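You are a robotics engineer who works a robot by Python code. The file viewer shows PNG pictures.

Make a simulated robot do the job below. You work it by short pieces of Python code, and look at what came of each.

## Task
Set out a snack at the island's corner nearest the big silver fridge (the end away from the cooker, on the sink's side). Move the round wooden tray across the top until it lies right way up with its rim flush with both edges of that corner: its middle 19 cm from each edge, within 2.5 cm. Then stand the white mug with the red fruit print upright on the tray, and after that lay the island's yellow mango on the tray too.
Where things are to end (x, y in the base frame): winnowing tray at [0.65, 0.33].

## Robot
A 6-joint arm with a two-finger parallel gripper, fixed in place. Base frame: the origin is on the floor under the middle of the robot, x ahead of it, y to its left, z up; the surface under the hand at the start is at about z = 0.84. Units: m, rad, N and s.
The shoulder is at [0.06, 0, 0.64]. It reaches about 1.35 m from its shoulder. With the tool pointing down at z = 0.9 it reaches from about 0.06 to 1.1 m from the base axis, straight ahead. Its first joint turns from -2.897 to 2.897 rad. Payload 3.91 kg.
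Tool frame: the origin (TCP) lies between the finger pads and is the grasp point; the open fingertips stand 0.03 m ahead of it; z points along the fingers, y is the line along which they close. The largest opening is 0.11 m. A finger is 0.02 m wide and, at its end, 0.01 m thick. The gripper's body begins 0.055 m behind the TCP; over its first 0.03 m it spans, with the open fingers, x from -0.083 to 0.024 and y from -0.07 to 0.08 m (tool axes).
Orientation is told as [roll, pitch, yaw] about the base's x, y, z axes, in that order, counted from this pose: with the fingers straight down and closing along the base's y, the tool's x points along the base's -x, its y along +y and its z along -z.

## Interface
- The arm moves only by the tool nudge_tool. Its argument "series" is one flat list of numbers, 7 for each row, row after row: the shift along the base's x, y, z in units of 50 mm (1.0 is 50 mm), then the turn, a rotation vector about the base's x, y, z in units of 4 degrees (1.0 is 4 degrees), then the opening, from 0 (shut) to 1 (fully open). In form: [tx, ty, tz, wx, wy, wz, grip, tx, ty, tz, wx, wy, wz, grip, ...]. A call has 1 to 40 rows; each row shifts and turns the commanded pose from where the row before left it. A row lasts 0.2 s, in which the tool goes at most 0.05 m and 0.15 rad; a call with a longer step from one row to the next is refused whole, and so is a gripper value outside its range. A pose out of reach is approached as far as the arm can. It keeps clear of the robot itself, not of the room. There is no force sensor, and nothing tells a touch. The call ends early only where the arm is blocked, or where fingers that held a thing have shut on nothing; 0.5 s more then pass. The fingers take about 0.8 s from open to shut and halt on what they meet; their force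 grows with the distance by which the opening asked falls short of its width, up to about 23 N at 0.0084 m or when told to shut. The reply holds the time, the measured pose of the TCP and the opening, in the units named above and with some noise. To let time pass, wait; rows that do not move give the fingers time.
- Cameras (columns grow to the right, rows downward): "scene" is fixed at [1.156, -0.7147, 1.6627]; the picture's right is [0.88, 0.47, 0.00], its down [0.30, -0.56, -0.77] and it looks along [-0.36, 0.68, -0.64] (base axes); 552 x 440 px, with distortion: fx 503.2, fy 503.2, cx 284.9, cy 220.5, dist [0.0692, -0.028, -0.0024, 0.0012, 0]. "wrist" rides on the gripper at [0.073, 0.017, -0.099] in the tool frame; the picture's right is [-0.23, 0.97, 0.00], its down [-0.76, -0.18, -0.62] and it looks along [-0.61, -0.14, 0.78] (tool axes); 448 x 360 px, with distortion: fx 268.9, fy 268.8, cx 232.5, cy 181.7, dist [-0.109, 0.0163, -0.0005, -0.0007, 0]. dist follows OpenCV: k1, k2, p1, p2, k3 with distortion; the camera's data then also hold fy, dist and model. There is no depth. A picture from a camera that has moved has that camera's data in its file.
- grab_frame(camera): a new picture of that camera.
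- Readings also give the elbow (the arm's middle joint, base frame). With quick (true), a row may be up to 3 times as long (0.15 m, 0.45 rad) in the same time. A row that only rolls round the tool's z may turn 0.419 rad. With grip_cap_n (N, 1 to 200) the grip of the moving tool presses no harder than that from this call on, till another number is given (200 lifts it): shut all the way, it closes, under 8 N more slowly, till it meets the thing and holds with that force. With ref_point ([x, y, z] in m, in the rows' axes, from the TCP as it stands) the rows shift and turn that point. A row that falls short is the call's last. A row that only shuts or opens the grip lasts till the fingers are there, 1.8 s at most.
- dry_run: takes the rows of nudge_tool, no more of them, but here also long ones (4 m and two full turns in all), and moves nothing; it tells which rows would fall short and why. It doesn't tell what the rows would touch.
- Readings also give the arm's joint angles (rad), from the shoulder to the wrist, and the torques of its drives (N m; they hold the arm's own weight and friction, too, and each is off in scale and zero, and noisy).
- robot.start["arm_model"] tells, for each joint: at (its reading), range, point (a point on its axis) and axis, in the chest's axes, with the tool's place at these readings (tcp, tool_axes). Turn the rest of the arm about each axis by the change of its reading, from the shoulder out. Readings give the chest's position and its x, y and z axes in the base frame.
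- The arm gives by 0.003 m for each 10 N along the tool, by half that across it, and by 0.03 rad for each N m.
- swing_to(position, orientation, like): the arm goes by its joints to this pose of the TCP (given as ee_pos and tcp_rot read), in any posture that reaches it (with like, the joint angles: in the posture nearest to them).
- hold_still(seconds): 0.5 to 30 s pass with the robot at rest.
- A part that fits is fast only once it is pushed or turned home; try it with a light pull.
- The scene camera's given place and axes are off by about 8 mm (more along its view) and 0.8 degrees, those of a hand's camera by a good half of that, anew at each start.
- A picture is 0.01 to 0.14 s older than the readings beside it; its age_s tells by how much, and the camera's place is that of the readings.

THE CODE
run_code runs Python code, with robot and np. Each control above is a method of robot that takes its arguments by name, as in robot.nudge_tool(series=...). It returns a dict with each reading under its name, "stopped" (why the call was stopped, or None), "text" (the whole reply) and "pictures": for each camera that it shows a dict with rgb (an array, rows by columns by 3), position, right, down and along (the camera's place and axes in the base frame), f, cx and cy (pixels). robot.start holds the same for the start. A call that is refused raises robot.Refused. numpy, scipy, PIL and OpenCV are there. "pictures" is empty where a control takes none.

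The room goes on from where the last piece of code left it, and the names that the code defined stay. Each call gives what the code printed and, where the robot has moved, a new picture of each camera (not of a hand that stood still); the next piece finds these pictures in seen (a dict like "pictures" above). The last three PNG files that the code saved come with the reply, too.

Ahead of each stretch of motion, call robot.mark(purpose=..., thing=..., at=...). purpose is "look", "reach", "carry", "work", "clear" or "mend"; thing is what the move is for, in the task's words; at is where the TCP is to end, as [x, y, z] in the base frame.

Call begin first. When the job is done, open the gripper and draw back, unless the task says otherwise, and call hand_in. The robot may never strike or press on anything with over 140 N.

Request:
begin()

```text
The code runs in /workdir/runs/start0.
time_s: 0.0
ee_pos: [0.6347, -0.4152, 1.1381]
tcp_rot: [0.001, 0.001, -0.002]
gripper_width: 0.1099
joint angles: [0.625, 0.218, 0.0, 1.183, 0.0, 1.738, -0.625]
joint torques: [0.27, -36.9, 1.81, -15.75, -0.03, 0.05, 0.07]
elbow: [0.1995, -0.1006, 1.2095]
chest position: [0.0619, 0.0004, 0.6394]
chest axes: [[1.0, -0.0004, -0.0034], [0.0004, 1.0, 0.0018], [0.0034, -0.0018, 1.0]]
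at 0 s; pictures: scene, wrist
```

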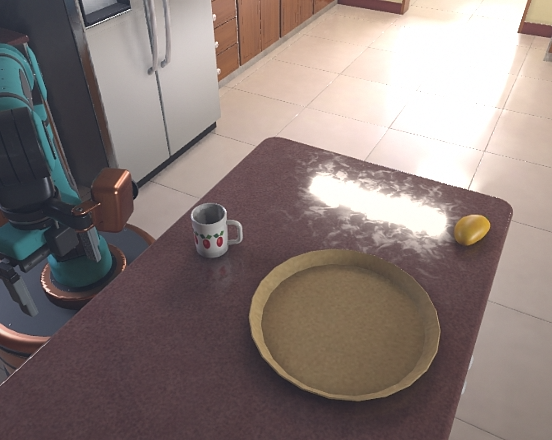

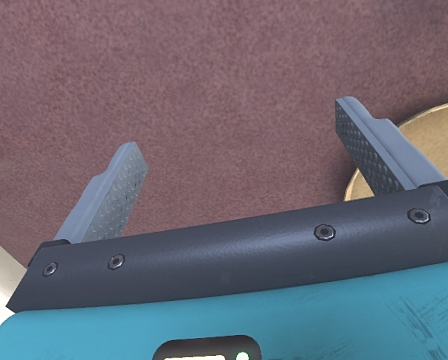

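```python
import cv2, json
from PIL import Image
st=robot.start
print({k:v for k,v in st.items() if k not in('pictures',)})
for c,p in st['pictures'].items():
    print(c,{k:v for k,v in p.items() if k!='rgb'})
p=st['pictures']['scene']
Image.fromarray(p['rgb']).resize((552*3,440*3),Image.LANCZOS).save('s0.png')
```

```text
{'stopped': None, 'text': 'time_s: 0.0\nee_pos: [0.6347, -0.4152, 1.1381]\ntcp_rot: [0.001, 0.001, -0.002]\ngripper_width: 0.1099\njoint angles: [0.625, 0.218, 0.0, 1.183, 0.0, 1.738, -0.625]\njoint torques: [0.27, -36.9, 1.81, -15.75, -0.03, 0.05, 0.07]\nelbow: [0.1995, -0.1006, 1.2095]\nchest position: [0.0619, 0.0004, 0.6394]\nchest axes: [[1.0, -0.0004, -0.0034], [0.0004, 1.0, 0.0018], [0.0034, -0.0018, 1.0]]', 'time_s': 0.0, 'ee_pos': [0.6347, -0.4152, 1.1381], 'tcp_rot': [0.001, 0.001, -0.002], 'gripper_width': 0.1099, 'joint angles': [0.625, 0.218, 0.0, 1.183, 0.0, 1.738, -0.625], 'joint torques': [0.27, -36.9, 1.81, -15.75, -0.03, 0.05, 0.07], 'elbow': [0.1995, -0.1006, 1.2095], 'chest position': [0.0619, 0.0004, 0.6394], 'chest axes': [[1.0, -0.0004, -0.0034], [0.0004, 1.0, 0.0018], [0.0034, -0.0018, 1.0]], 'arm_model': {'at': [0.625, 0.21729, 0.0, 1.18333, 0.0007, 1.73852, -0.6243], 'range': [[-2.86234, 2.86234], [-1.46608, 2.05949], [0.0, 0.0], [0.03491, 2.56563], [-2.86234, 2.86234], [-2.00713, 2.00713], [-3.00197, 3.00197]], 'point': [[-0.0017, 0.0009, -0.1493], [-0.0022, 0.0011, 0.0007], [0.0283, -0.021, 0.1745], [0.1361, -0.099, 0.5703], [0.2695, -0.1953, 0.6461], [0.5667, -0.4098, 0.7105], [0.5671, -0.4099, 0.6405]], 'axis': [[0.0034, -0.0018, -1.0], [0.5851, 0.811, 0.0006], [0.0, 0.0, 0.0], [0.5851, 0.811, 0.0006], [0.7987, -0.5763, 0.173], [0.585, 0.811, 0.0013], [0.0058, -0.0026, -1.0]], 'slides': [False, False, False, False, False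, False, False], 'tcp': [0.5679, -0.4103, 0.5055], 'tool_axes': [[-1.0, 0.0005, -0.0058], [0.0006, 1.0, -0.0026], [0.0058, -0.0026, -1.0]]}}
scene {'position': array([ 1.156 , -0.7147,  1.6627]), 'right': array([0.8822, 0.4709, 0.    ]), 'down': array([ 0.3004, -0.5628, -0.7701]), 'along': array([-0.3626,  0.6793, -0.638 ]), 'f': 503.2, 'cx': 284.9, 'cy': 220.5, 'fy': 503.2, 'dist': array([ 0.0692, -0.028 , -0.0024,  0.0012,  0.    ]), 'model': 'radial', 'age_s': 0.084}
wrist {'position': array([ 0.5621, -0.3986,  1.2373]), 'right': array([ 2.281e-01,  9.736e-01, -1.000e-04]), 'down': array([ 0.7624, -0.1786,  0.622 ]), 'along': array([ 0.6056, -0.1419, -0.783 ]), 'f': 268.9, 'cx': 232.5, 'cy': 181.7, 'fy': 268.8, 'dist': array([-0.109 ,  0.0163, -0.0005, -0.0007,  0.    ]), 'model': 'radial', 'age_s': 0.043}
at 0 s; pictures: s0.png
```

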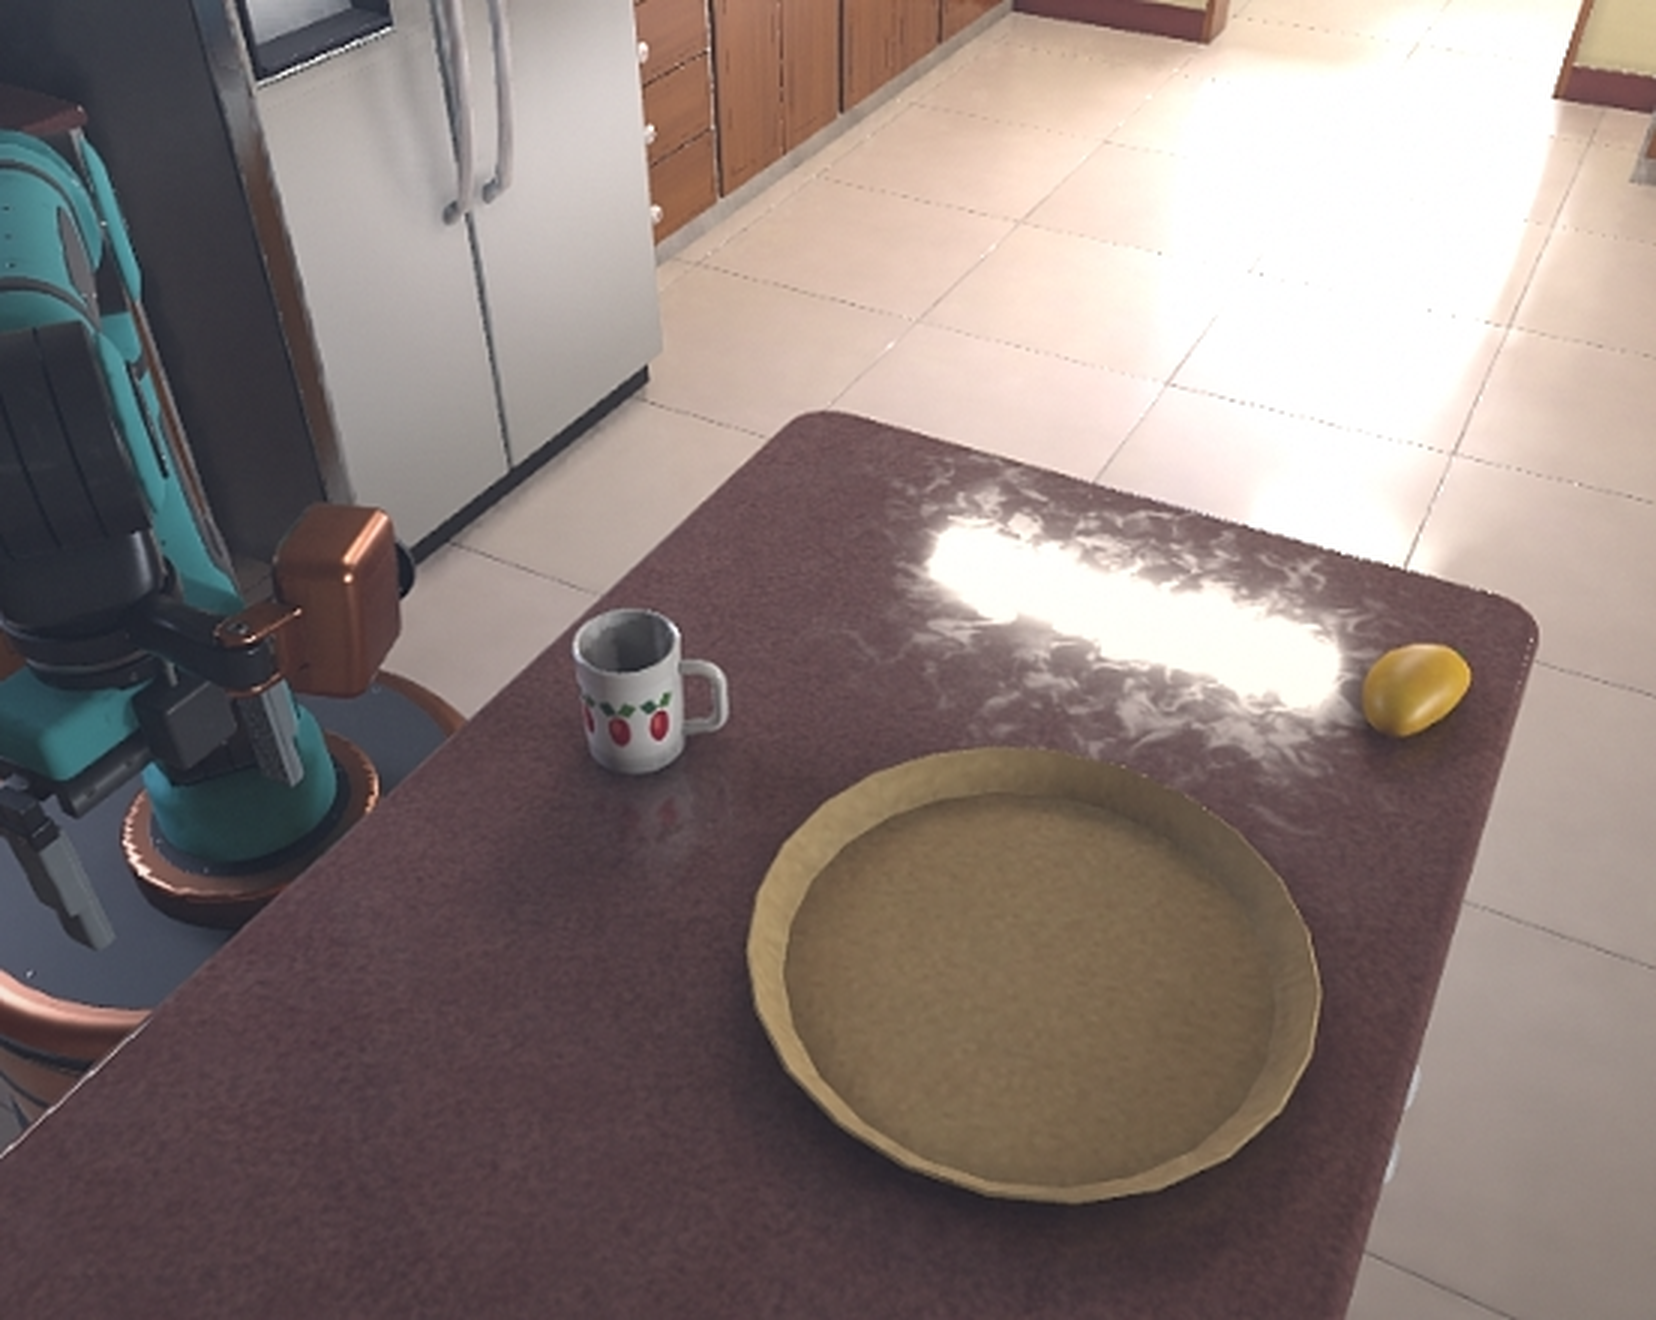

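```python
def KD(p):
    return np.array([[p['f'],0,p['cx']],[0,p.get('fy',p['f']),p['cy']],[0,0,1.]]),np.array(p['dist'],float)
def Rc(p): return np.array([p['right'],p['down'],p['along']],float).T
def ray(p,uv):
    K,D=KD(p)
    n=cv2.undistortPointsIter(np.array(uv,float).reshape(-1,1,2),K,D,None,None,(3,50,1e-9)).reshape(-1,2)
    return np.c_[n,np.ones(len(n))]@Rc(p).T
def bp(p,uv,z):
    d=ray(p,uv); o=np.array(p['position'])
    return o+d*((z-o[2])/d[:,2])[:,None]
def pj(p,X):
    K,D=KD(p)
    Xc=(np.array(X,float).reshape(-1,3)-p['position'])@Rc(p)
    return cv2.projectPoints(Xc,np.zeros(3),np.zeros(3),K,D)[0].reshape(-1,2)
def crop(p,box,s,name,pts=None):
    x0,y0,x1,y1=box
    im=np.array(Image.fromarray(p['rgb'][y0:y1,x0:x1]).resize(((x1-x0)*s,(y1-y0)*s),Image.BICUBIC)).copy()
    if pts is not None:
        for u,v in pts:
            cv2.circle(im,(int(round((u-x0+.5)*s-.5)),int(round((v-y0+.5)*s-.5))),2,(0,255,0),-1)
    Image.fromarray(im).save(name)
S=st['pictures']['scene']
f3=lambda a:(np.array(a,float)+.5)/3-.5
np.set_printoptions(precision=4,suppress=True)
print('left edge',bp(S,f3([[0,1160],[150,1020],[470,720],[600,598],[780,432]]),.84))
print('far edge',bp(S,f3([[870,418],[1100,484],[1400,568],[1500,596]]),.84))
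print('right edge',bp(S,f3([[1535,660],[1465,900],[1345,1315]]),.84))
rim=f3([[748,945],[765,875],[822,803],[905,758],[990,746],[1075,753],[1165,787],[1240,840],[1295,910],[1322,990],[1312,1050],[1282,1110],[1220,1165],[1145,1195],[1075,1203],[990,1195],[905,1167],[835,1118],[780,1055],[753,1000]])
from scipy.optimize import least_squares
def circ(P):
    r=least_squares(lambda q:np.hypot(P[:,0]-q[0],P[:,1]-q[1])-q[2],[*P[:,:2].mean(0),.1]);return r.x,r.fun.std()
for z in (.86,.87,.88,.89,.9): print(z,circ(bp(S,rim,z)))
print('mug',bp(S,f3([[635,772],[592,755],[682,750]]),.84))
for z in (.93,.94,.95,.96):print(z,bp(S,f3([[574,645],[680,635],[628,608],[628,675]]),z))
print('mango',bp(S,f3([[1415,690],[1385,735],[1460,655]]),.87))
crop(S,(170,185,260,275),10,'a.png');crop(S,(435,195,515,265),10,'b.png');crop(S,(235,235,455,415),6,'c.png')
```

```text
left edge [[ 0.4555 -0.4964  0.84  ]
 [ 0.4531 -0.3826  0.84  ]
 [ 0.4462 -0.0515  0.84  ]
 [ 0.4429  0.133   0.84  ]
 [ 0.4411  0.4567  0.84  ]]
far edge [[0.5108 0.526  0.84  ]
 [0.7716 0.52   0.84  ]
 [1.0637 0.5143 0.84  ]
 [1.1507 0.5121 0.84  ]]
right edge [[ 1.1928  0.4332  0.84  ]
 [ 1.195   0.131   0.84  ]
 [ 1.1956 -0.2126  0.84  ]]
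0.86 (array([ 0.9428, -0.0668,  0.1922]), np.float64(0.002526206011536383))
0.87 (array([ 0.9454, -0.0749,  0.1898]), np.float64(0.0024947346522298268))
0.88 (array([ 0.9481, -0.0829,  0.1874]), np.float64(0.002463263292923288))
0.89 (array([ 0.9507, -0.091 ,  0.185 ]), np.float64(0.002431791933616758))
0.9 (array([ 0.9534, -0.0991,  0.1827]), np.float64(0.002400320574310199))
mug [[ 0.5991 -0.0392  0.84  ]
 [ 0.5579 -0.0391  0.84  ]
 [ 0.6177 -0.0006  0.84  ]]
0.93 [[ 0.5383 -0.0182  0.93  ]
 [ 0.6033  0.0306  0.93  ]
 [ 0.5481  0.04    0.93  ]
 [ 0.5954 -0.0283  0.93  ]]
0.94 [[ 0.5468 -0.0277  0.94  ]
 [ 0.6109  0.0204  0.94  ]
 [ 0.5564  0.0297  0.94  ]
 [ 0.6031 -0.0377  0.94  ]]
0.95 [[ 0.5552 -0.0372  0.95  ]
 [ 0.6184  0.0103  0.95  ]
 [ 0.5647  0.0194  0.95  ]
 [ 0.6107 -0.0471  0.95  ]]
0.96 [[ 0.5636 -0.0467  0.96  ]
 [ 0.626   0.0001  0.96  ]
 [ 0.573   0.0091  0.96  ]
 [ 0.6184 -0.0564  0.96  ]]
mango [[1.1153 0.3084 0.87  ]
 [1.107  0.2437 0.87  ]
 [1.1374 0.37   0.87  ]]
at 0 s; pictures: a.png, b.png, c.png
```

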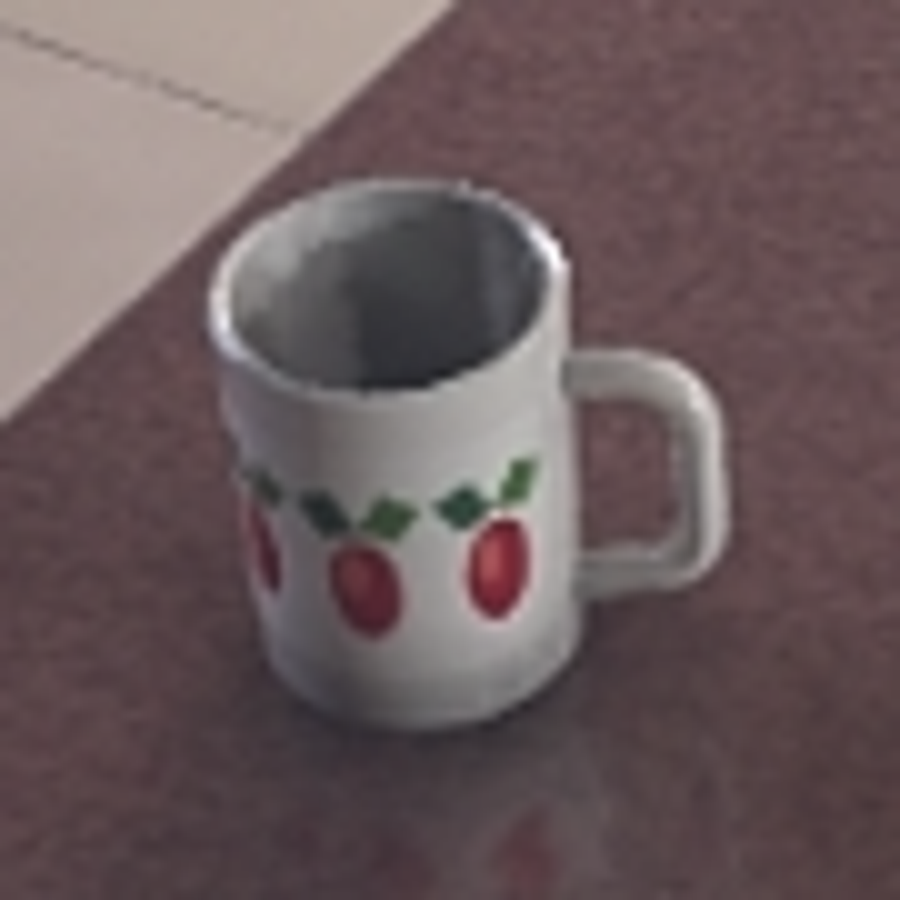

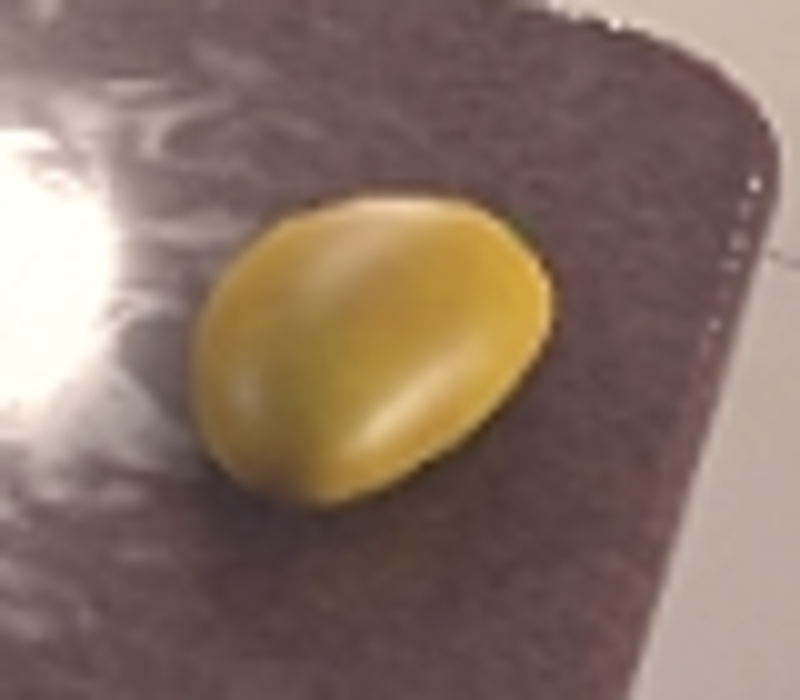

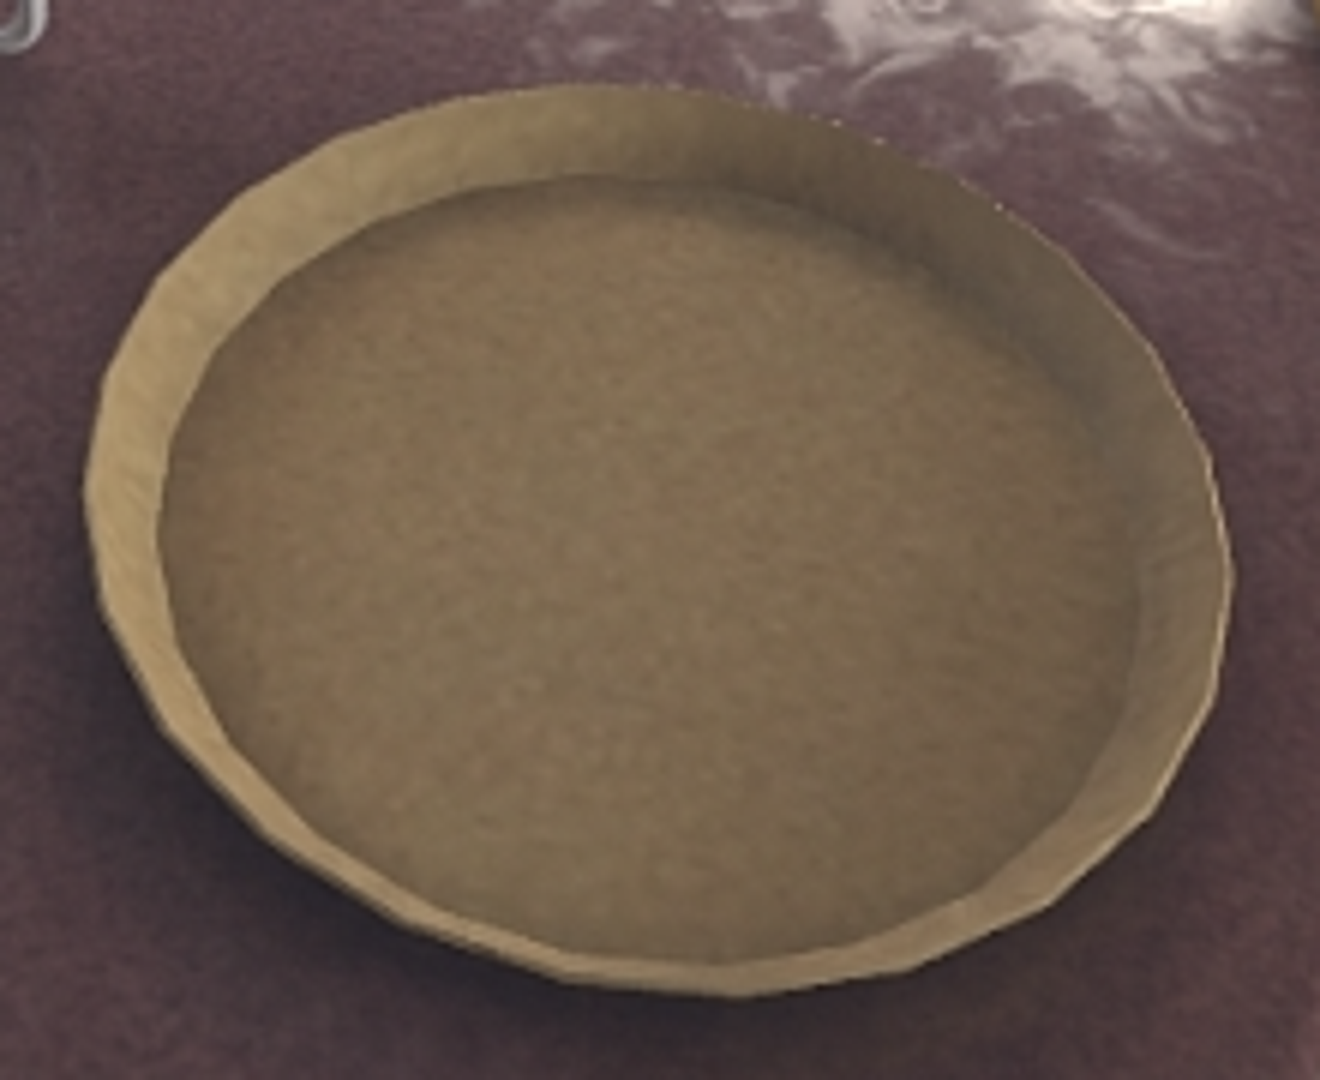

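```python
def avg(cam,n=6):
    ps=[robot.grab_frame(camera=cam)['pictures'][cam] for _ in range(n)]
    p=dict(ps[-1]); p['rgb']=np.mean([q['rgb'] for q in ps],0).round().astype(np.uint8)
    for k in('position','right','down','along'): p[k]=np.mean([q[k] for q in ps],0)
    return p
S0=avg('scene');W0=avg('wrist')
g=lambda a,x0,y0,s:(np.array(a,float)+.5)/s-.5+[x0,y0]
rim=g([[84,490],[103,378],[158,274],[240,194],[340,135],[455,98],[580,84],[705,92],[835,124],[955,177],[1065,254],[1155,348],[1212,458],[1234,578],[1216,700],[1156,815],[1054,908],[910,971],[742,997],[568,981],[405,925],[265,840],[160,732],[100,612]],235,235,6)
flo=g([[158,530],[170,440],[215,355],[285,280],[375,222],[480,188],[590,176],[705,184],[815,213],[1140,590],[1125,700],[1072,805],[980,888],[860,942],[715,963],[570,950],[430,903],[315,830],[228,740],[175,635]],235,235,6)
for z in(.843,.846,.85):print('floor',z,circ(bp(S0,flo,z)))
for z in(.87,.875,.88,.885,.89):print('rim',z,circ(bp(S0,rim,z)))
tcp=np.array(st['ee_pos'])
pts=[tcp+[dx,sy*dy,-.03] for dx in(-.01,.01) for sy in(-1,1) for dy in(.055,.065)]
crop(S0,(0,150,160,330),7,'a.png',pj(S0,pts))
ang=np.linspace(0,2*np.pi,120)
cc=np.c_[.948+.1874*np.cos(ang),-.083+.1874*np.sin(ang),0*ang+.88]
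crop(W0,(0,0,448,360),3,'b.png',np.r_[pj(W0,pts),pj(W0,cc)])
```

```text
floor 0.843 (array([ 0.9453, -0.0726,  0.1662]), np.float64(0.0006121354826995551))
floor 0.846 (array([ 0.946 , -0.0749,  0.1656]), np.float64(0.0006098951430043982))
floor 0.85 (array([ 0.9471, -0.0781,  0.1648]), np.float64(0.0006069080234108942))
rim 0.87 (array([ 0.9459, -0.0748,  0.1906]), np.float64(0.0010941375005967134))
rim 0.875 (array([ 0.9472, -0.0789,  0.1894]), np.float64(0.0010872361665447815))
rim 0.88 (array([ 0.9486, -0.0829,  0.1882]), np.float64(0.001080334832492824))
rim 0.885 (array([ 0.9499, -0.087 ,  0.187 ]), np.float64(0.0010734334984408476))
rim 0.89 (array([ 0.9512, -0.091 ,  0.1858]), np.float64(0.0010665321643889148))
at 0 s; pictures: a.png, b.png
```

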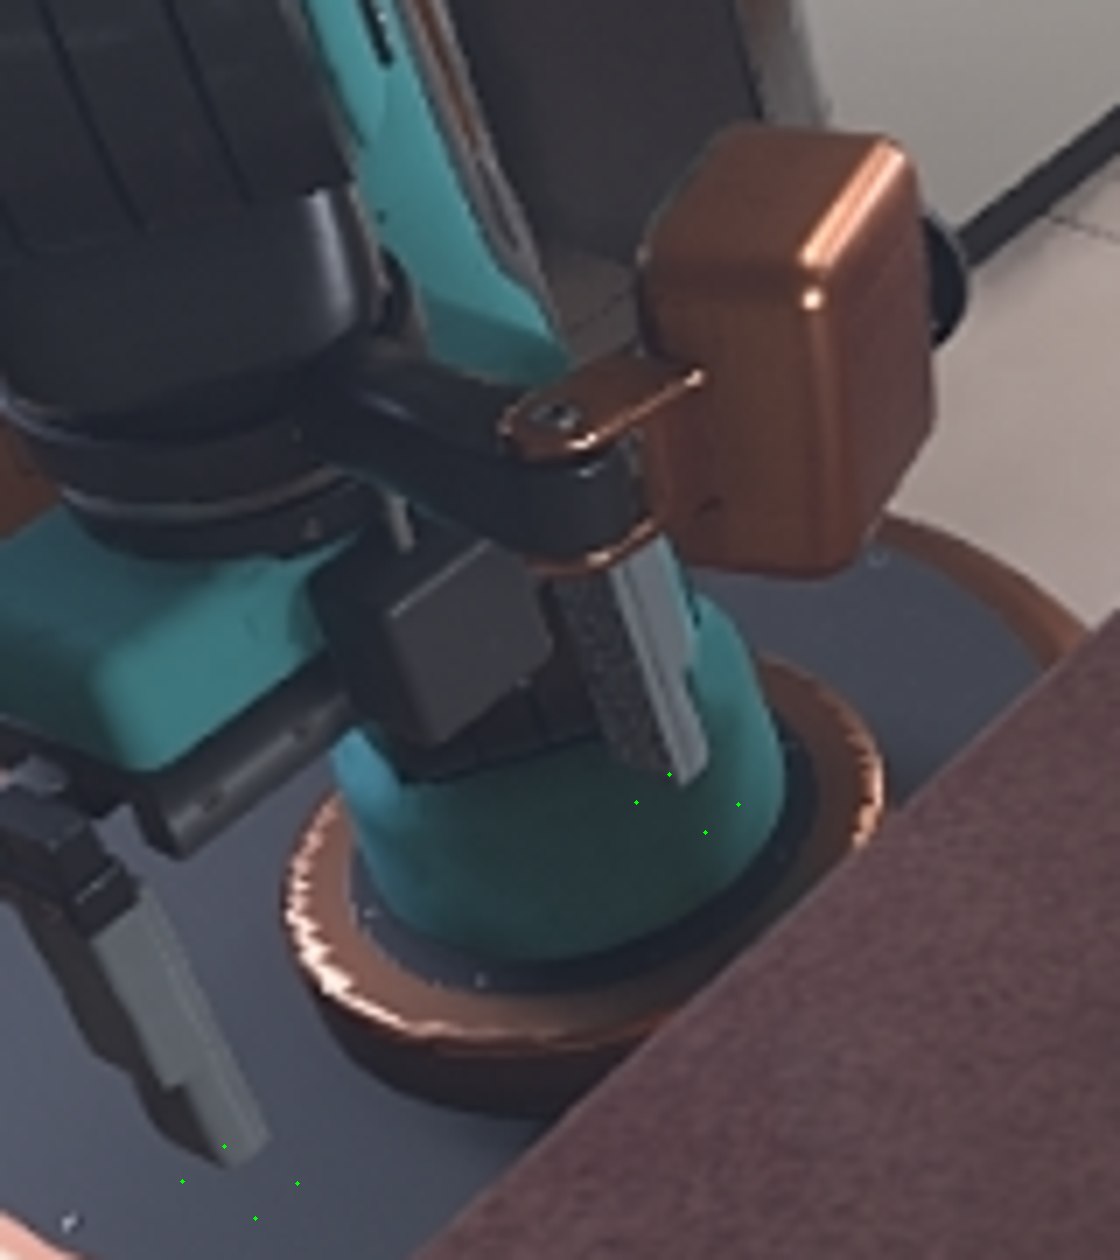

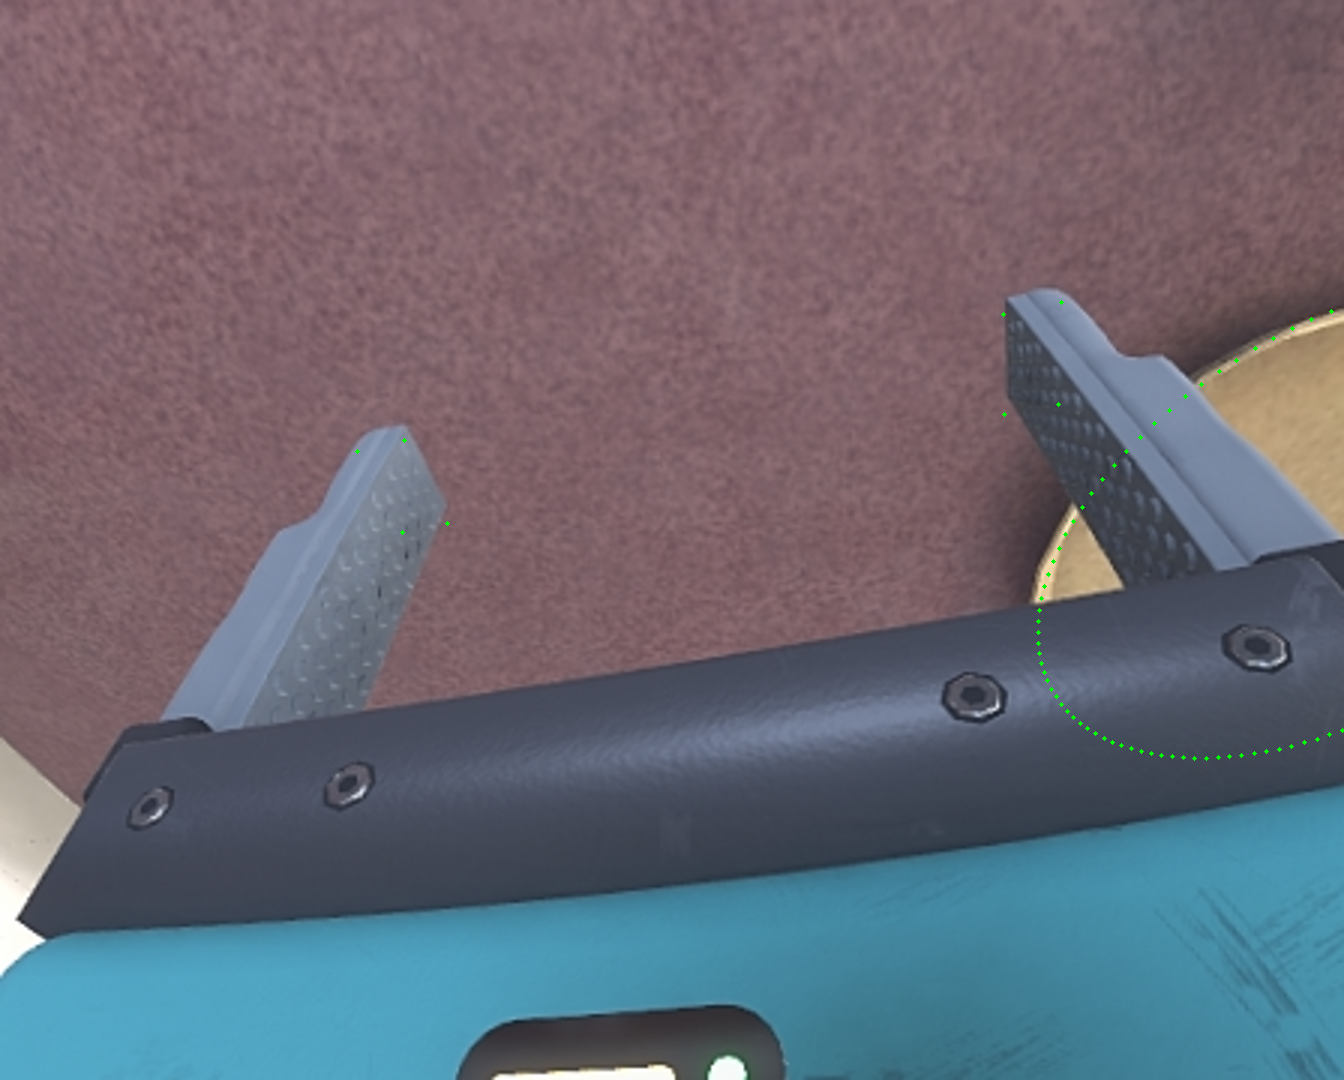

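```python
from scipy.spatial.transform import Rotation as Rot
from scipy.ndimage import map_coordinates, gaussian_filter1d
R0=np.diag([-1.,1,-1])
def Rt(rpy): return Rot.from_euler('xyz',rpy).as_matrix()@R0
def refine(p,uv,nrm,w=3,ch=None):
    im=p['rgb'].astype(float); im=im.mean(2) if ch is None else im@np.array(ch,float)
    out=[]
    for q,n in zip(uv,nrm):
        t=np.arange(-w,w+.01,.1); n=n/np.linalg.norm(n)
        v=map_coordinates(im,[q[1]+t*n[1],q[0]+t*n[0]],order=1,mode='nearest')
        d=np.abs(gaussian_filter1d(v,6,order=1)); out.append(q+t[d.argmax()]*n)
    return np.array(out)
def seg(p,a,b,n,w=3):
    a=np.array(a,float);b=np.array(b,float);d=b-a
    return refine(p,a+np.linspace(0,1,n)[:,None]*d,[np.array([-d[1],d[0]])]*n,w)
eL=np.r_[seg(S0,f3([480,712]),f3([565,632]),4),seg(S0,f3([610,590]),f3([770,442]),6),seg(S0,f3([175,995]),f3([225,948]),3),f3([[10,1152],[100,1067]])]
eF=seg(S0,f3([880,421]),f3([1480,590]),14)
eR=np.r_[seg(S0,f3([1528,680]),f3([1425,1040]),8),seg(S0,f3([1375,1210]),f3([1348,1305]),3)]
print(bp(S0,eL,.84)[:,:2].T,bp(S0,eF,.84)[:,:2].T,bp(S0,eR,.84)[:,:2].T,sep='\n')
def rd(n=6):
    rs=[robot.grab_frame(camera='wrist') for _ in range(n)]
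    return np.mean([r['ee_pos'] for r in rs],0),np.mean([r['tcp_rot'] for r in rs],0),np.mean([r['gripper_width'] for r in rs]),np.mean([r['joint torques'] for r in rs],0)
P0=rd();print(P0)
def corr(p,q):
    R=Rc(p); o=dict(p); o['position']=np.array(p['position'])+R@q[:3]
    R2=R@Rot.from_rotvec(q[3:6]).as_matrix(); o['right'],o['down'],o['along']=R2.T
    return o
T=lambda P,x:P[0]+np.array(x,float).reshape(-1,3)@Rt(P[1]).T
fS=[(T(P0,[[-.01,-.055,.03],[-.01,.055,.03],[.01,.055,.03]]),g([[268,1137],[680,787],[616,761]],0,150,7))]
fW=(T(P0,[[.01,-.055,.03],[-.01,-.055,.03],[.01,.055,.03],[-.01,.055,.03]]),f3([[404,426],[446,505],[1007,298],[1008,398]]))
rimW=[(W0,f3([[1032,595],[1044,555],[1068,510],[1200,376],[1240,352],[1290,328],[1338,310]]))]
extra=[]
def res(x):
    s=corr(S0,x[:6]); qw=x[6:12]; zt,xl,yf,xr,a,cx,cy,r,h=x[12:21]
    o=[x[:6]/[.005,.005,.008,.008,.008,.008],qw/[.003,.003,.004,.005,.005,.005],[(zt-.84)/.004,(xl-.46)/.004,(yf-.52)/.004,a/.01,(r-.19)/.003,(h-.03)/.004]]
    P=bp(s,eL,zt);o.append((P[:,0]-xl+a*(P[:,1]-.33))/.002)
    P=bp(s,eR,zt);o.append((P[:,0]-xr+a*(P[:,1]-.33))/.002)
    P=bp(s,eF,zt);o.append((P[:,1]-yf-a*(P[:,0]-.65))/.003)
    for X,uv in fS:o.append((pj(s,X)-uv).ravel()/1.)
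    o.append((pj(corr(W0,qw),fW[0])-fW[1]).ravel()/1.)
    P=bp(s,rim,zt+h);o.append((np.hypot(P[:,0]-cx,P[:,1]-cy)-r)/.002)
    P=bp(s,flo,zt+.006);d=np.hypot(P[:,0]-cx,P[:,1]-cy);o.append((d-d.mean())/.004)
    for w,uv in rimW:
        P=bp(corr(w,qw),uv,zt+h-.002);o.append((np.hypot(P[:,0]-cx,P[:,1]-cy)-r+.0005)/.002)
    for e in extra:o.append(e(x))
    return np.concatenate(o)
x0=np.r_[np.zeros(12),.84,.46,.52,1.2,0,.947,-.08,.19,.03]
sol=least_squares(res,x0,x_scale=.01);X=sol.x;sd=np.sqrt(np.diag(np.linalg.inv(sol.jac.T@sol.jac)))
print(X[:6],X[6:12],X[12:],sd[12:],sol.cost,sep='\n')
Sc=corr(S0,X[:6])
mrim=g([[211,310],[240,245],[300,200],[390,180],[480,188],[545,222],[568,270],[545,325],[480,375],[380,400],[290,388],[230,355]],170,185,10)
mbot=g([[272,660],[310,700],[360,722],[420,730],[490,718],[545,688],[578,640]],170,185,10)
print('bot',circ(bp(Sc,mbot,X[12]+.003)))
for z in(.93,.935,.94,.945,.95):print(z,circ(bp(Sc,mrim,z)))
print('handle',bp(Sc,g([[722,420]],170,185,10),.91),bp(Sc,g([[725,540]],170,185,10),.872))
print('mango',bp(Sc,g([[370,345]],435,195,10),.87))
for uv in ([79,209],[115,189],[133,208],[117,232],[62,255]):
    d=ray(Sc,[uv])[0];
    print(uv,[ (Sc['position']+d*(y-Sc['position'][1])/d[1]-P0[0]).round(3) for y in(-.415,-.39,-.36)])
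```

```text
[[ 0.4451  0.4443  0.4439  0.4434  0.4428  0.4424  0.442   0.4408  0.4396
   0.4387  0.4526  0.4473  0.4472  0.4561  0.4541]
 [-0.0391 -0.0013  0.038   0.079   0.1477  0.1994  0.2538  0.3116  0.3726
   0.4369 -0.3608 -0.3377 -0.3152 -0.4901 -0.423 ]]
[[0.524  0.578  0.6315 0.6832 0.7334 0.7831 0.8308 0.8778 0.9231 0.9672
  1.0107 1.0524 1.0935 1.1335]
 [0.5227 0.5232 0.5214 0.5206 0.5208 0.5179 0.518  0.5155 0.5156 0.5161
  0.5125 0.5154 0.5152 0.5141]]
[[ 1.1913  1.1918  1.1923  1.1928  1.1931  1.1934  1.194   1.1943  1.1949
   1.1956  1.1957]
 [ 0.4033  0.3317  0.2653  0.2036  0.1462  0.0925  0.0423 -0.0047 -0.1411
  -0.1744 -0.2061]]
Traceback (most recent call last):
  File "code4", line 24, in <module>
    P0=rd();print(P0)
  File "code4", line 23, in rd
    return np.mean([r['ee_pos'] for r in rs],0),np.mean([r['tcp_rot'] for r in rs],0),np.mean([r['gripper_width'] for r in rs]),np.mean([r['joint torques'] for r in rs],0)
                    ~^^^^^^^^^^
KeyError: 'ee_pos'
at 0 s; pictures: none, as the robot has not moved
```

```python
r=robot.grab_frame(camera='wrist');print(r.keys(),r['text'],r['pictures']['wrist']['position'],W0['position'])
P0=(np.array(st['ee_pos']),np.array([0.,0,0]))
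eL=np.delete(eL,[11,12],0)
def corr(p,q):
    R=Rc(p); o=dict(p); o['position']=np.array(p['position'])+R@q[:3]
    R2=R@Rot.from_rotvec(q[3:6]).as_matrix(); o['right'],o['down'],o['along']=R2.T
    return o
T=lambda P,x:P[0]+np.array(x,float).reshape(-1,3)@Rt(P[1]).T
fS=[(T(P0,[[-.01,-.055,.03],[-.01,.055,.03],[.01,.055,.03]]),g([[268,1137],[680,787],[616,761]],0,150,7))]
fW=(T(P0,[[.01,-.055,.03],[-.01,-.055,.03],[.01,.055,.03],[-.01,.055,.03]]),f3([[404,426],[446,505],[1007,298],[1008,398]]))
rimW=[(W0,f3([[1032,595],[1044,555],[1068,510],[1200,376],[1240,352],[1290,328],[1338,310]]))]
extra=[]
def res(x):
    s=corr(S0,x[:6]); qw=x[6:12]; zt,xl,yf,xr,a,cx,cy,r,h=x[12:21]
    o=[x[:6]/[.005,.005,.008,.008,.008,.008],qw/[.003,.003,.004,.005,.005,.005],[(zt-.84)/.004,(xl-.46)/.004,(yf-.52)/.004,a/.01,(r-.19)/.003,(h-.03)/.004]]
    P=bp(s,eL,zt);o.append((P[:,0]-xl+a*(P[:,1]-.33))/.002)
    P=bp(s,eR,zt);o.append((P[:,0]-xr+a*(P[:,1]-.33))/.002)
    P=bp(s,eF,zt);o.append((P[:,1]-yf-a*(P[:,0]-.65))/.003)
    for X,uv in fS:o.append((pj(s,X)-uv).ravel()/1.)
    o.append((pj(corr(W0,qw),fW[0])-fW[1]).ravel()/1.)
    P=bp(s,rim,zt+h);o.append((np.hypot(P[:,0]-cx,P[:,1]-cy)-r)/.002)
    P=bp(s,flo,zt+.006);d=np.hypot(P[:,0]-cx,P[:,1]-cy);o.append((d-d.mean())/.004)
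    for w,uv in rimW:
        P=bp(corr(w,qw),uv,zt+h-.002);o.append((np.hypot(P[:,0]-cx,P[:,1]-cy)-r+.0005)/.002)
    for e in extra:o.append(e(x))
    return np.concatenate(o)
x0=np.r_[np.zeros(12),.84,.46,.52,1.2,0,.947,-.08,.19,.03]
sol=least_squares(res,x0,x_scale=.01);X=sol.x;sd=np.sqrt(np.diag(np.linalg.inv(sol.jac.T@sol.jac)))
print(X[:6],X[6:12],X[12:],sd[12:],sol.cost,sep='\n')
Sc=corr(S0,X[:6])
mrim=g([[211,310],[240,245],[300,200],[390,180],[480,188],[545,222],[568,270],[545,325],[480,375],[380,400],[290,388],[230,355]],170,185,10)
mbot=g([[272,660],[310,700],[360,722],[420,730],[490,718],[545,688],[578,640]],170,185,10)
print('bot',circ(bp(Sc,mbot,X[12]+.003)))
for z in(.93,.935,.94,.945,.95):print(z,circ(bp(Sc,mrim,z)))
print('handle',bp(Sc,g([[722,420]],170,185,10),.91),bp(Sc,g([[725,540]],170,185,10),.872))
print('mango',bp(Sc,g([[370,345]],435,195,10),.87))
for uv in ([79,209],[115,189],[133,208],[117,232],[62,255]):
    d=ray(Sc,[uv])[0];
    print(uv,[ (Sc['position']+d*(y-Sc['position'][1])/d[1]-P0[0]).round(3) for y in(-.415,-.39,-.36)])
```

```text
dict_keys(['stopped', 'text', 'taken', 'pictures']) taken [ 0.5621 -0.3986  1.2373] [ 0.5621 -0.3986  1.2373]
[ 0.0002 -0.0029 -0.0115 -0.0118  0.0109 -0.0065]
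[-0.0008  0.0028  0.0008 -0.0007  0.0034 -0.0035]
[ 0.8347  0.4629  0.5138  1.2127  0.0072  0.9639 -0.0785  0.1915  0.0315]
[0.0022 0.0025 0.0035 0.0036 0.004  0.0021 0.0018 0.0009 0.0014]
15.865479544565831
bot (array([ 0.6007, -0.0161,  0.0377]), np.float64(0.00044424541252300497))
0.93 (array([ 0.5915, -0.0049,  0.0403]), np.float64(0.0007848496195195285))
0.935 (array([ 0.5954, -0.0097,  0.0401]), np.float64(0.0007795630514711241))
0.94 (array([ 0.5992, -0.0145,  0.0398]), np.float64(0.0007742764834226797))
0.945 (array([ 0.603 , -0.0194,  0.0395]), np.float64(0.0007689899153742393))
0.95 (array([ 0.6068, -0.0242,  0.0393]), np.float64(0.0007637033473258368))
handle [[0.6706 0.0109 0.91  ]] [[0.6694 0.011  0.872 ]]
mango [[1.1357 0.3065 0.87  ]]
[79, 209] [array([0.088, 0.   , 0.147]), array([0.053, 0.025, 0.115]), array([0.01 , 0.055, 0.077])]
[115, 189] [array([0.159, 0.   , 0.202]), array([0.129, 0.025, 0.175]), array([0.093, 0.055, 0.143])]
[133, 208] [array([0.179, 0.   , 0.184]), array([0.151, 0.025, 0.155]), array([0.117, 0.055, 0.121])]
[117, 232] [array([0.144, 0.   , 0.133]), array([0.112, 0.025, 0.1  ]), array([0.075, 0.055, 0.061])]
[62, 255] [array([0.021, 0.   , 0.038]), array([-0.02 ,  0.025, -0.002]), array([-0.07 ,  0.055, -0.051])]
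at 0 s; pictures: none, as the robot has not moved
```

```python
cur={'p':np.array(st['ee_pos']),'R':Rt([0,0,0]),'g':1.0}
def rows_of(poses,start=None):
    s=start or cur; p,R=s['p'],s['R']; out=[]
    for q,Q,gr in poses:
        out+= [*((q-p)/.05),*(np.degrees(Rot.from_matrix(Q@R.T).as_rotvec())/4),gr]; p,R=q,Q
    return [float(v) for v in out]
def steps(poses):
    a=np.array(rows_of(poses)).reshape(-1,7);return len(a),np.linalg.norm(a[:,:3],axis=1).max()*.05,np.radians(np.linalg.norm(a[:,3:6],axis=1).max()*4)
def run(poses,**kw):
    global last
    last=robot.nudge_tool(series=rows_of(poses),**kw)
    cur['p'],cur['R'],cur['g']=np.array(poses[-1][0]),poses[-1][1],poses[-1][2]
    print(last['text'],'\nstopped',last['stopped'],'err',np.array(last['ee_pos'])-cur['p'])
    return last
ease=lambda t:t*t*(3-2*t)
def bez(P,s):
    P=[np.array(p,float) for p in P]
    while len(P)>1:P=[a+(b-a)*s for a,b in zip(P,P[1:])]
    return P[0]
def path(ctrl,R1,n,g1=None,rs=(0,1),gs=(0,1),start=None):
    s0=start or cur; ctrl=[s0['p']]+list(ctrl); g1=s0['g'] if g1 is None else g1
    u=np.linspace(0,1,400);B=np.array([bez(ctrl,s) for s in u]);L=np.r_[0,np.cumsum(np.linalg.norm(np.diff(B,axis=0),axis=1))]
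    rv=Rot.from_matrix(R1@s0['R'].T).as_rotvec();out=[]
    for i in range(1,n+1):
        s=ease(i/n); fr=lambda ab:float(np.clip((s-ab[0])/(ab[1]-ab[0]),0,1))
        out.append((bez(ctrl,np.interp(s*L[-1],L,u)),Rot.from_rotvec(rv*fr(rs)).as_matrix()@s0['R'],s0['g']+(g1-s0['g'])*fr(gs)))
    return out
C0=X[17:19].copy();C1=np.array([.65,.33])
def arc(C0,C1,sag):
    ch=C1-C0;L=np.linalg.norm(ch);Rr=((L/2)**2+sag**2)/(2*sag);ha=np.arcsin(L/2/Rr);h0=np.arctan2(ch[1],ch[0])-ha
    O=C0+Rr*np.array([-np.sin(h0),np.cos(h0)])
    def f(s):
        h=h0+max(s,0)/Rr
        return O+Rr*np.array([np.sin(h),-np.cos(h)])+min(s,0)*np.array([np.cos(h0),np.sin(h0)]),h
    return f,2*ha*Rr
fa,La=arc(C0,C1,.065)
cs=np.array([fa(s)[0] for s in np.linspace(0,La,50)])
for nm,q,r_ in(('handle',[.675,.02],0),('mug',[.6,-.016],.04),('mango',[1.136,.307],.06)):print(nm,np.linalg.norm(cs-q,axis=1).min()-.19-r_)
h0=fa(0)[1];print(np.degrees(h0),np.degrees(fa(La)[1]),La)
pre=np.r_[C0-.225*np.array([np.cos(h0),np.sin(h0)]),.93]
ps=path([[.93,-.35,1.05],pre],Rt([0,0,h0-np.pi]),16)
print(pre,steps(ps))
d=robot.dry_run(series=rows_of(ps));print(d['text'])
```

```text
handle 0.044054774814112796
mug 0.08508387810385196
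mango 0.05824572157751856
99.217067883041 155.86693348404552 0.5367723421870252
[ 1.     -0.3006  0.93  ] (16, np.float64(0.041422656523490996), np.float64(0.1314923221032703))
every row is in reach
at 0 s; pictures: scene, wrist
```

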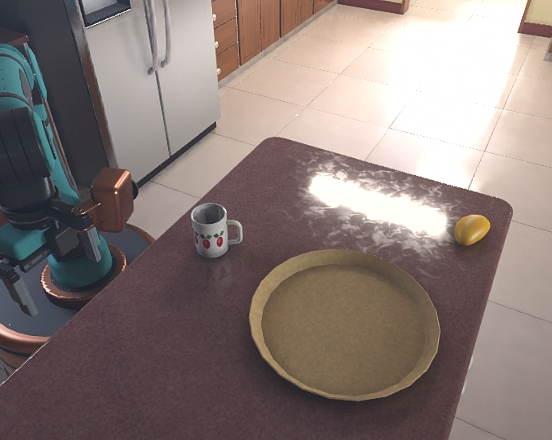

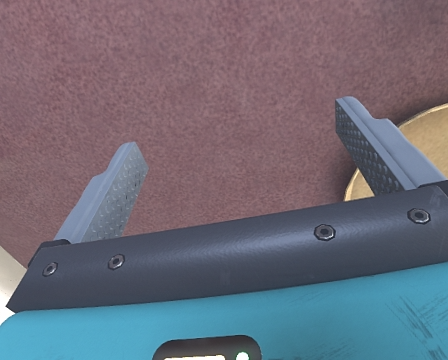

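```python
robot.mark(purpose='reach',thing='round wooden tray',at=[float(v) for v in pre])
run(ps)
P1=(np.array(last['ee_pos']),np.array(last['tcp_rot']))
S1=avg('scene');W1=avg('wrist')
ring=lambda c,r,z:np.c_[c[0]+r*np.cos(ang),c[1]+r*np.sin(ang),0*ang+z]
def vis(p,P):
    Xc=(P-p['position'])@Rc(p);m=(Xc[:,2]>0.01)&(np.hypot(Xc[:,0],Xc[:,1])<1.3*Xc[:,2]);return pj(p,P[m]) if m.any() else np.zeros((0,2))
tips=[[dx,sy*dy,.03] for dx in(-.01,.01) for sy in(-1,1) for dy in(.055,.065)]
crop(W1,(0,0,448,360),3,'b.png',vis(corr(W1,X[6:12]),np.r_[ring(C0,X[19],X[12]+X[20]),ring(C0,.167,X[12]+.006),T(P1,tips)]))
crop(S1,(150,140,552,440),3,'a.png',vis(Sc,T(P1,tips)))
```

```text
time_s: 4.5
ee_pos: [0.9992, -0.2987, 0.9303]
tcp_rot: [0.001, 0.003, -1.41]
gripper_width: 0.1099
joint angles: [0.309, 0.754, 0.0, 0.712, 0.003, 1.672, 1.101]
joint torques: [0.55, -65.27, 1.96, -16.14, -0.23, 0.07, 0.1]
elbow: [0.4792, -0.1349, 1.0419]
joints allow a turn about the tool's z of: [1.92, -4.014]
chest position: [0.0633, -0.0002, 0.6401]
chest axes: [[1.0, 0.0, -0.0059], [0.0, 1.0, 0.0016], [0.0059, -0.0016, 1.0]] 
stopped None err [-0.0008  0.0019  0.0003]
at 4 s; pictures: scene, wrist, b.png, a.png
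```

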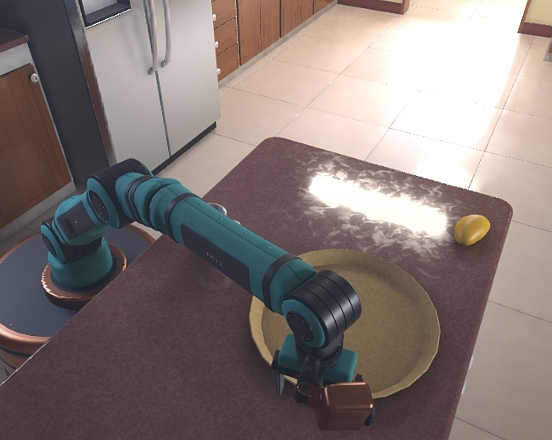

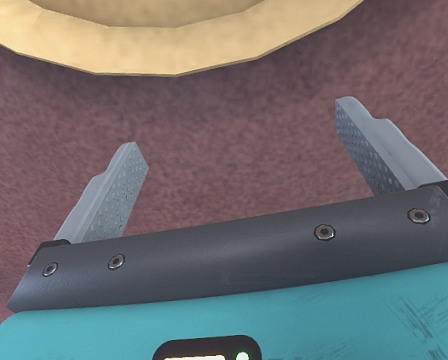

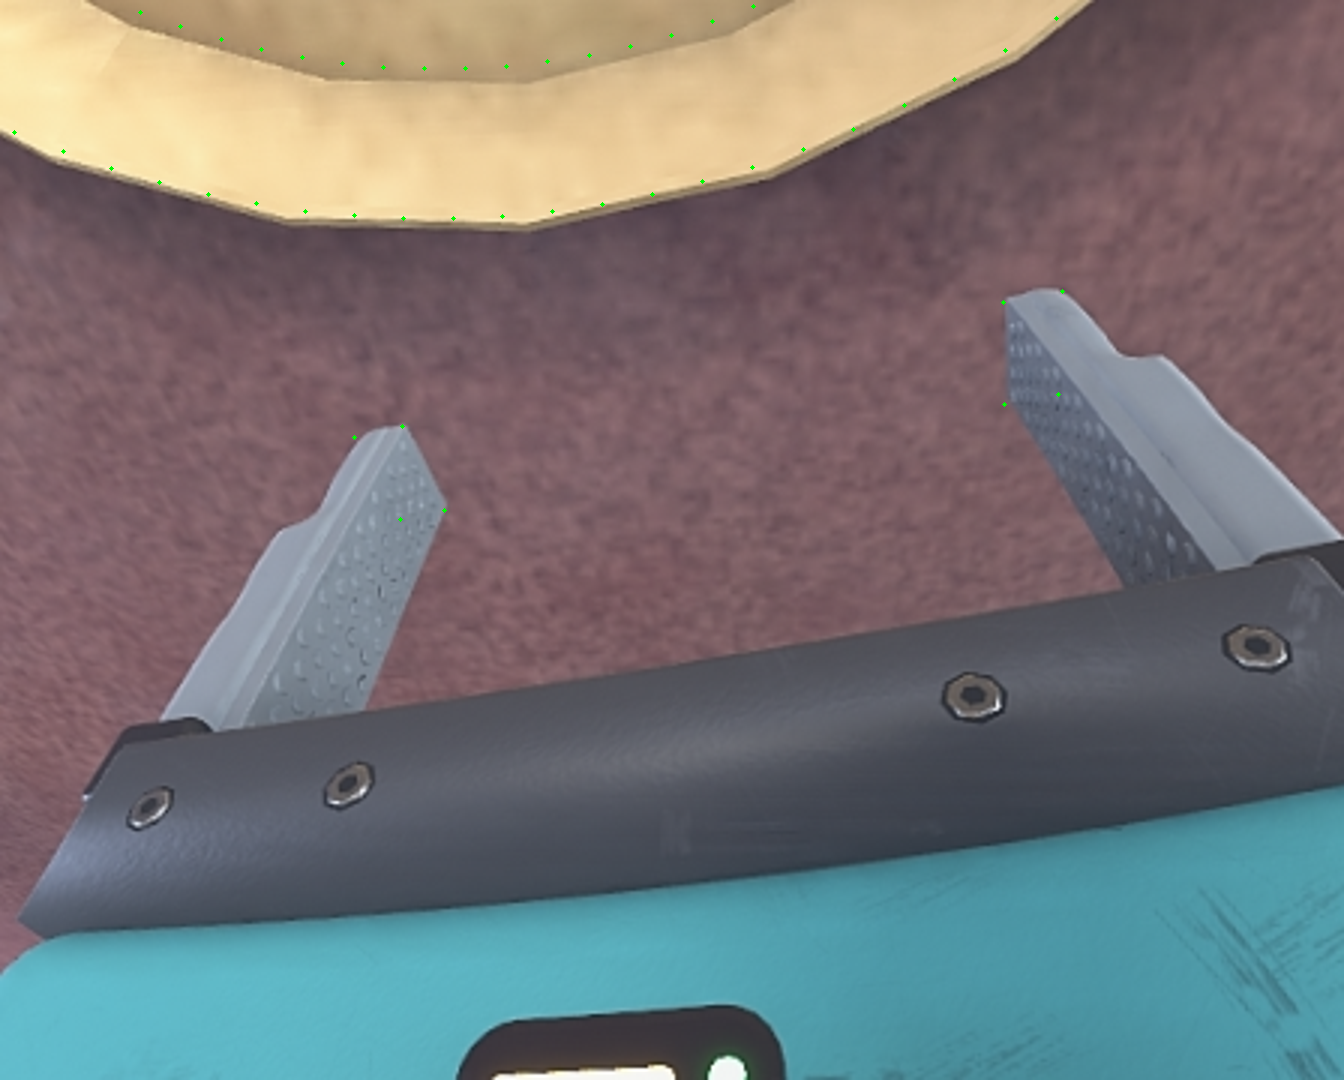

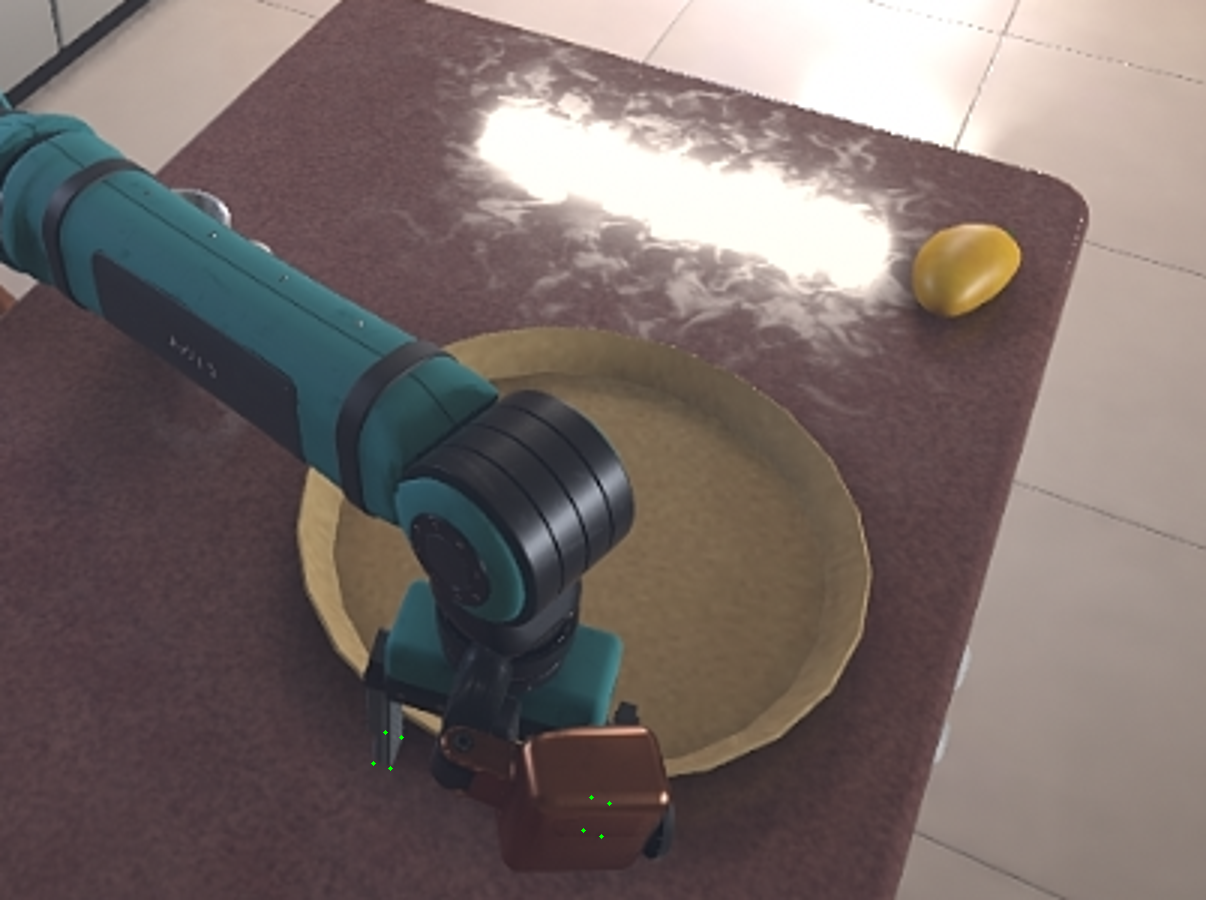

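```python
rimW.append((W1,f3([[52,161],[288,225],[530,231],[770,180],[1015,61]])))
floW=f3([[132,26],[328,80],[530,82],[732,33]])
def e1(x):
    P=bp(corr(W1,x[6:12]),floW,x[12]+.006);Q=bp(corr(S0,x[:6]),flo,x[12]+.006)
    o=[(np.hypot(P[:,0]-x[17],P[:,1]-x[18])-np.hypot(Q[:,0]-x[17],Q[:,1]-x[18]).mean())/.002]
    V=bp(corr(W1,x[6:12]),rimW[1][1],x[12]+x[20]-.002);U=bp(corr(S0,x[:6]),rim,x[12]+x[20])
    idx=np.linalg.norm(V[:,None,:2]-U[None,:,:2],axis=2).argmin(1)
    o.append((V[:,:2]-U[idx,:2]).ravel()/.002)
    return np.concatenate(o)
extra.append(e1)
sol=least_squares(res,X,x_scale=.01);X=sol.x;sd=np.sqrt(np.diag(np.linalg.inv(sol.jac.T@sol.jac)))
print(X[:6],X[6:12],X[12:],sd[12:],sol.cost,e1(X),sep='\n');Sc=corr(S0,X[:6])
C0=X[17:19].copy();fa,La=arc(C0,C1,.065)
DP=.191;ZP=.879
def pp(s,z=ZP):
    c,h=fa(s);return (np.r_[c-DP*np.array([np.cos(h),np.sin(h)]),z],Rt([0,0,h-np.pi]),1.)
a=pp(-.008)
down=path([np.r_[pp(-.03)[0][:2],ZP],a[0]],a[1],6)
def trap(n,f=.2):
    t=(np.arange(n)+.5)/n;v=np.minimum(1,np.minimum(t,1-t)/f);return np.cumsum(v)/v.sum()
push=[pp(-.008+(La-.02+.008)*u) for u in trap(30)]
print(steps(down+push),push[-1][0]);print(robot.dry_run(series=rows_of(down+push))['text'])
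```

```text
[-0.0012 -0.001  -0.0119 -0.0112  0.0123 -0.0028]
[-0.0004  0.0026  0.0005 -0.0013 -0.0001 -0.0009]
[ 0.8356  0.4654  0.5105  1.2141  0.0032  0.9645 -0.0825  0.1909  0.0324]
[0.0017 0.0022 0.0028 0.0022 0.0034 0.0011 0.0008 0.0006 0.0013]
19.522843303208056
[ 0.2211  0.299   0.1646  0.1775  0.4363  0.1415  0.0896 -0.2519  0.2366
 -0.559  -0.1738 -0.4082 -0.4296 -0.2067]
(36, np.float64(0.023293083495190568), np.float64(0.040022020890478224)) [0.8388 0.2358 0.879 ]
every row is in reach
at 4 s; pictures: scene, wrist
```

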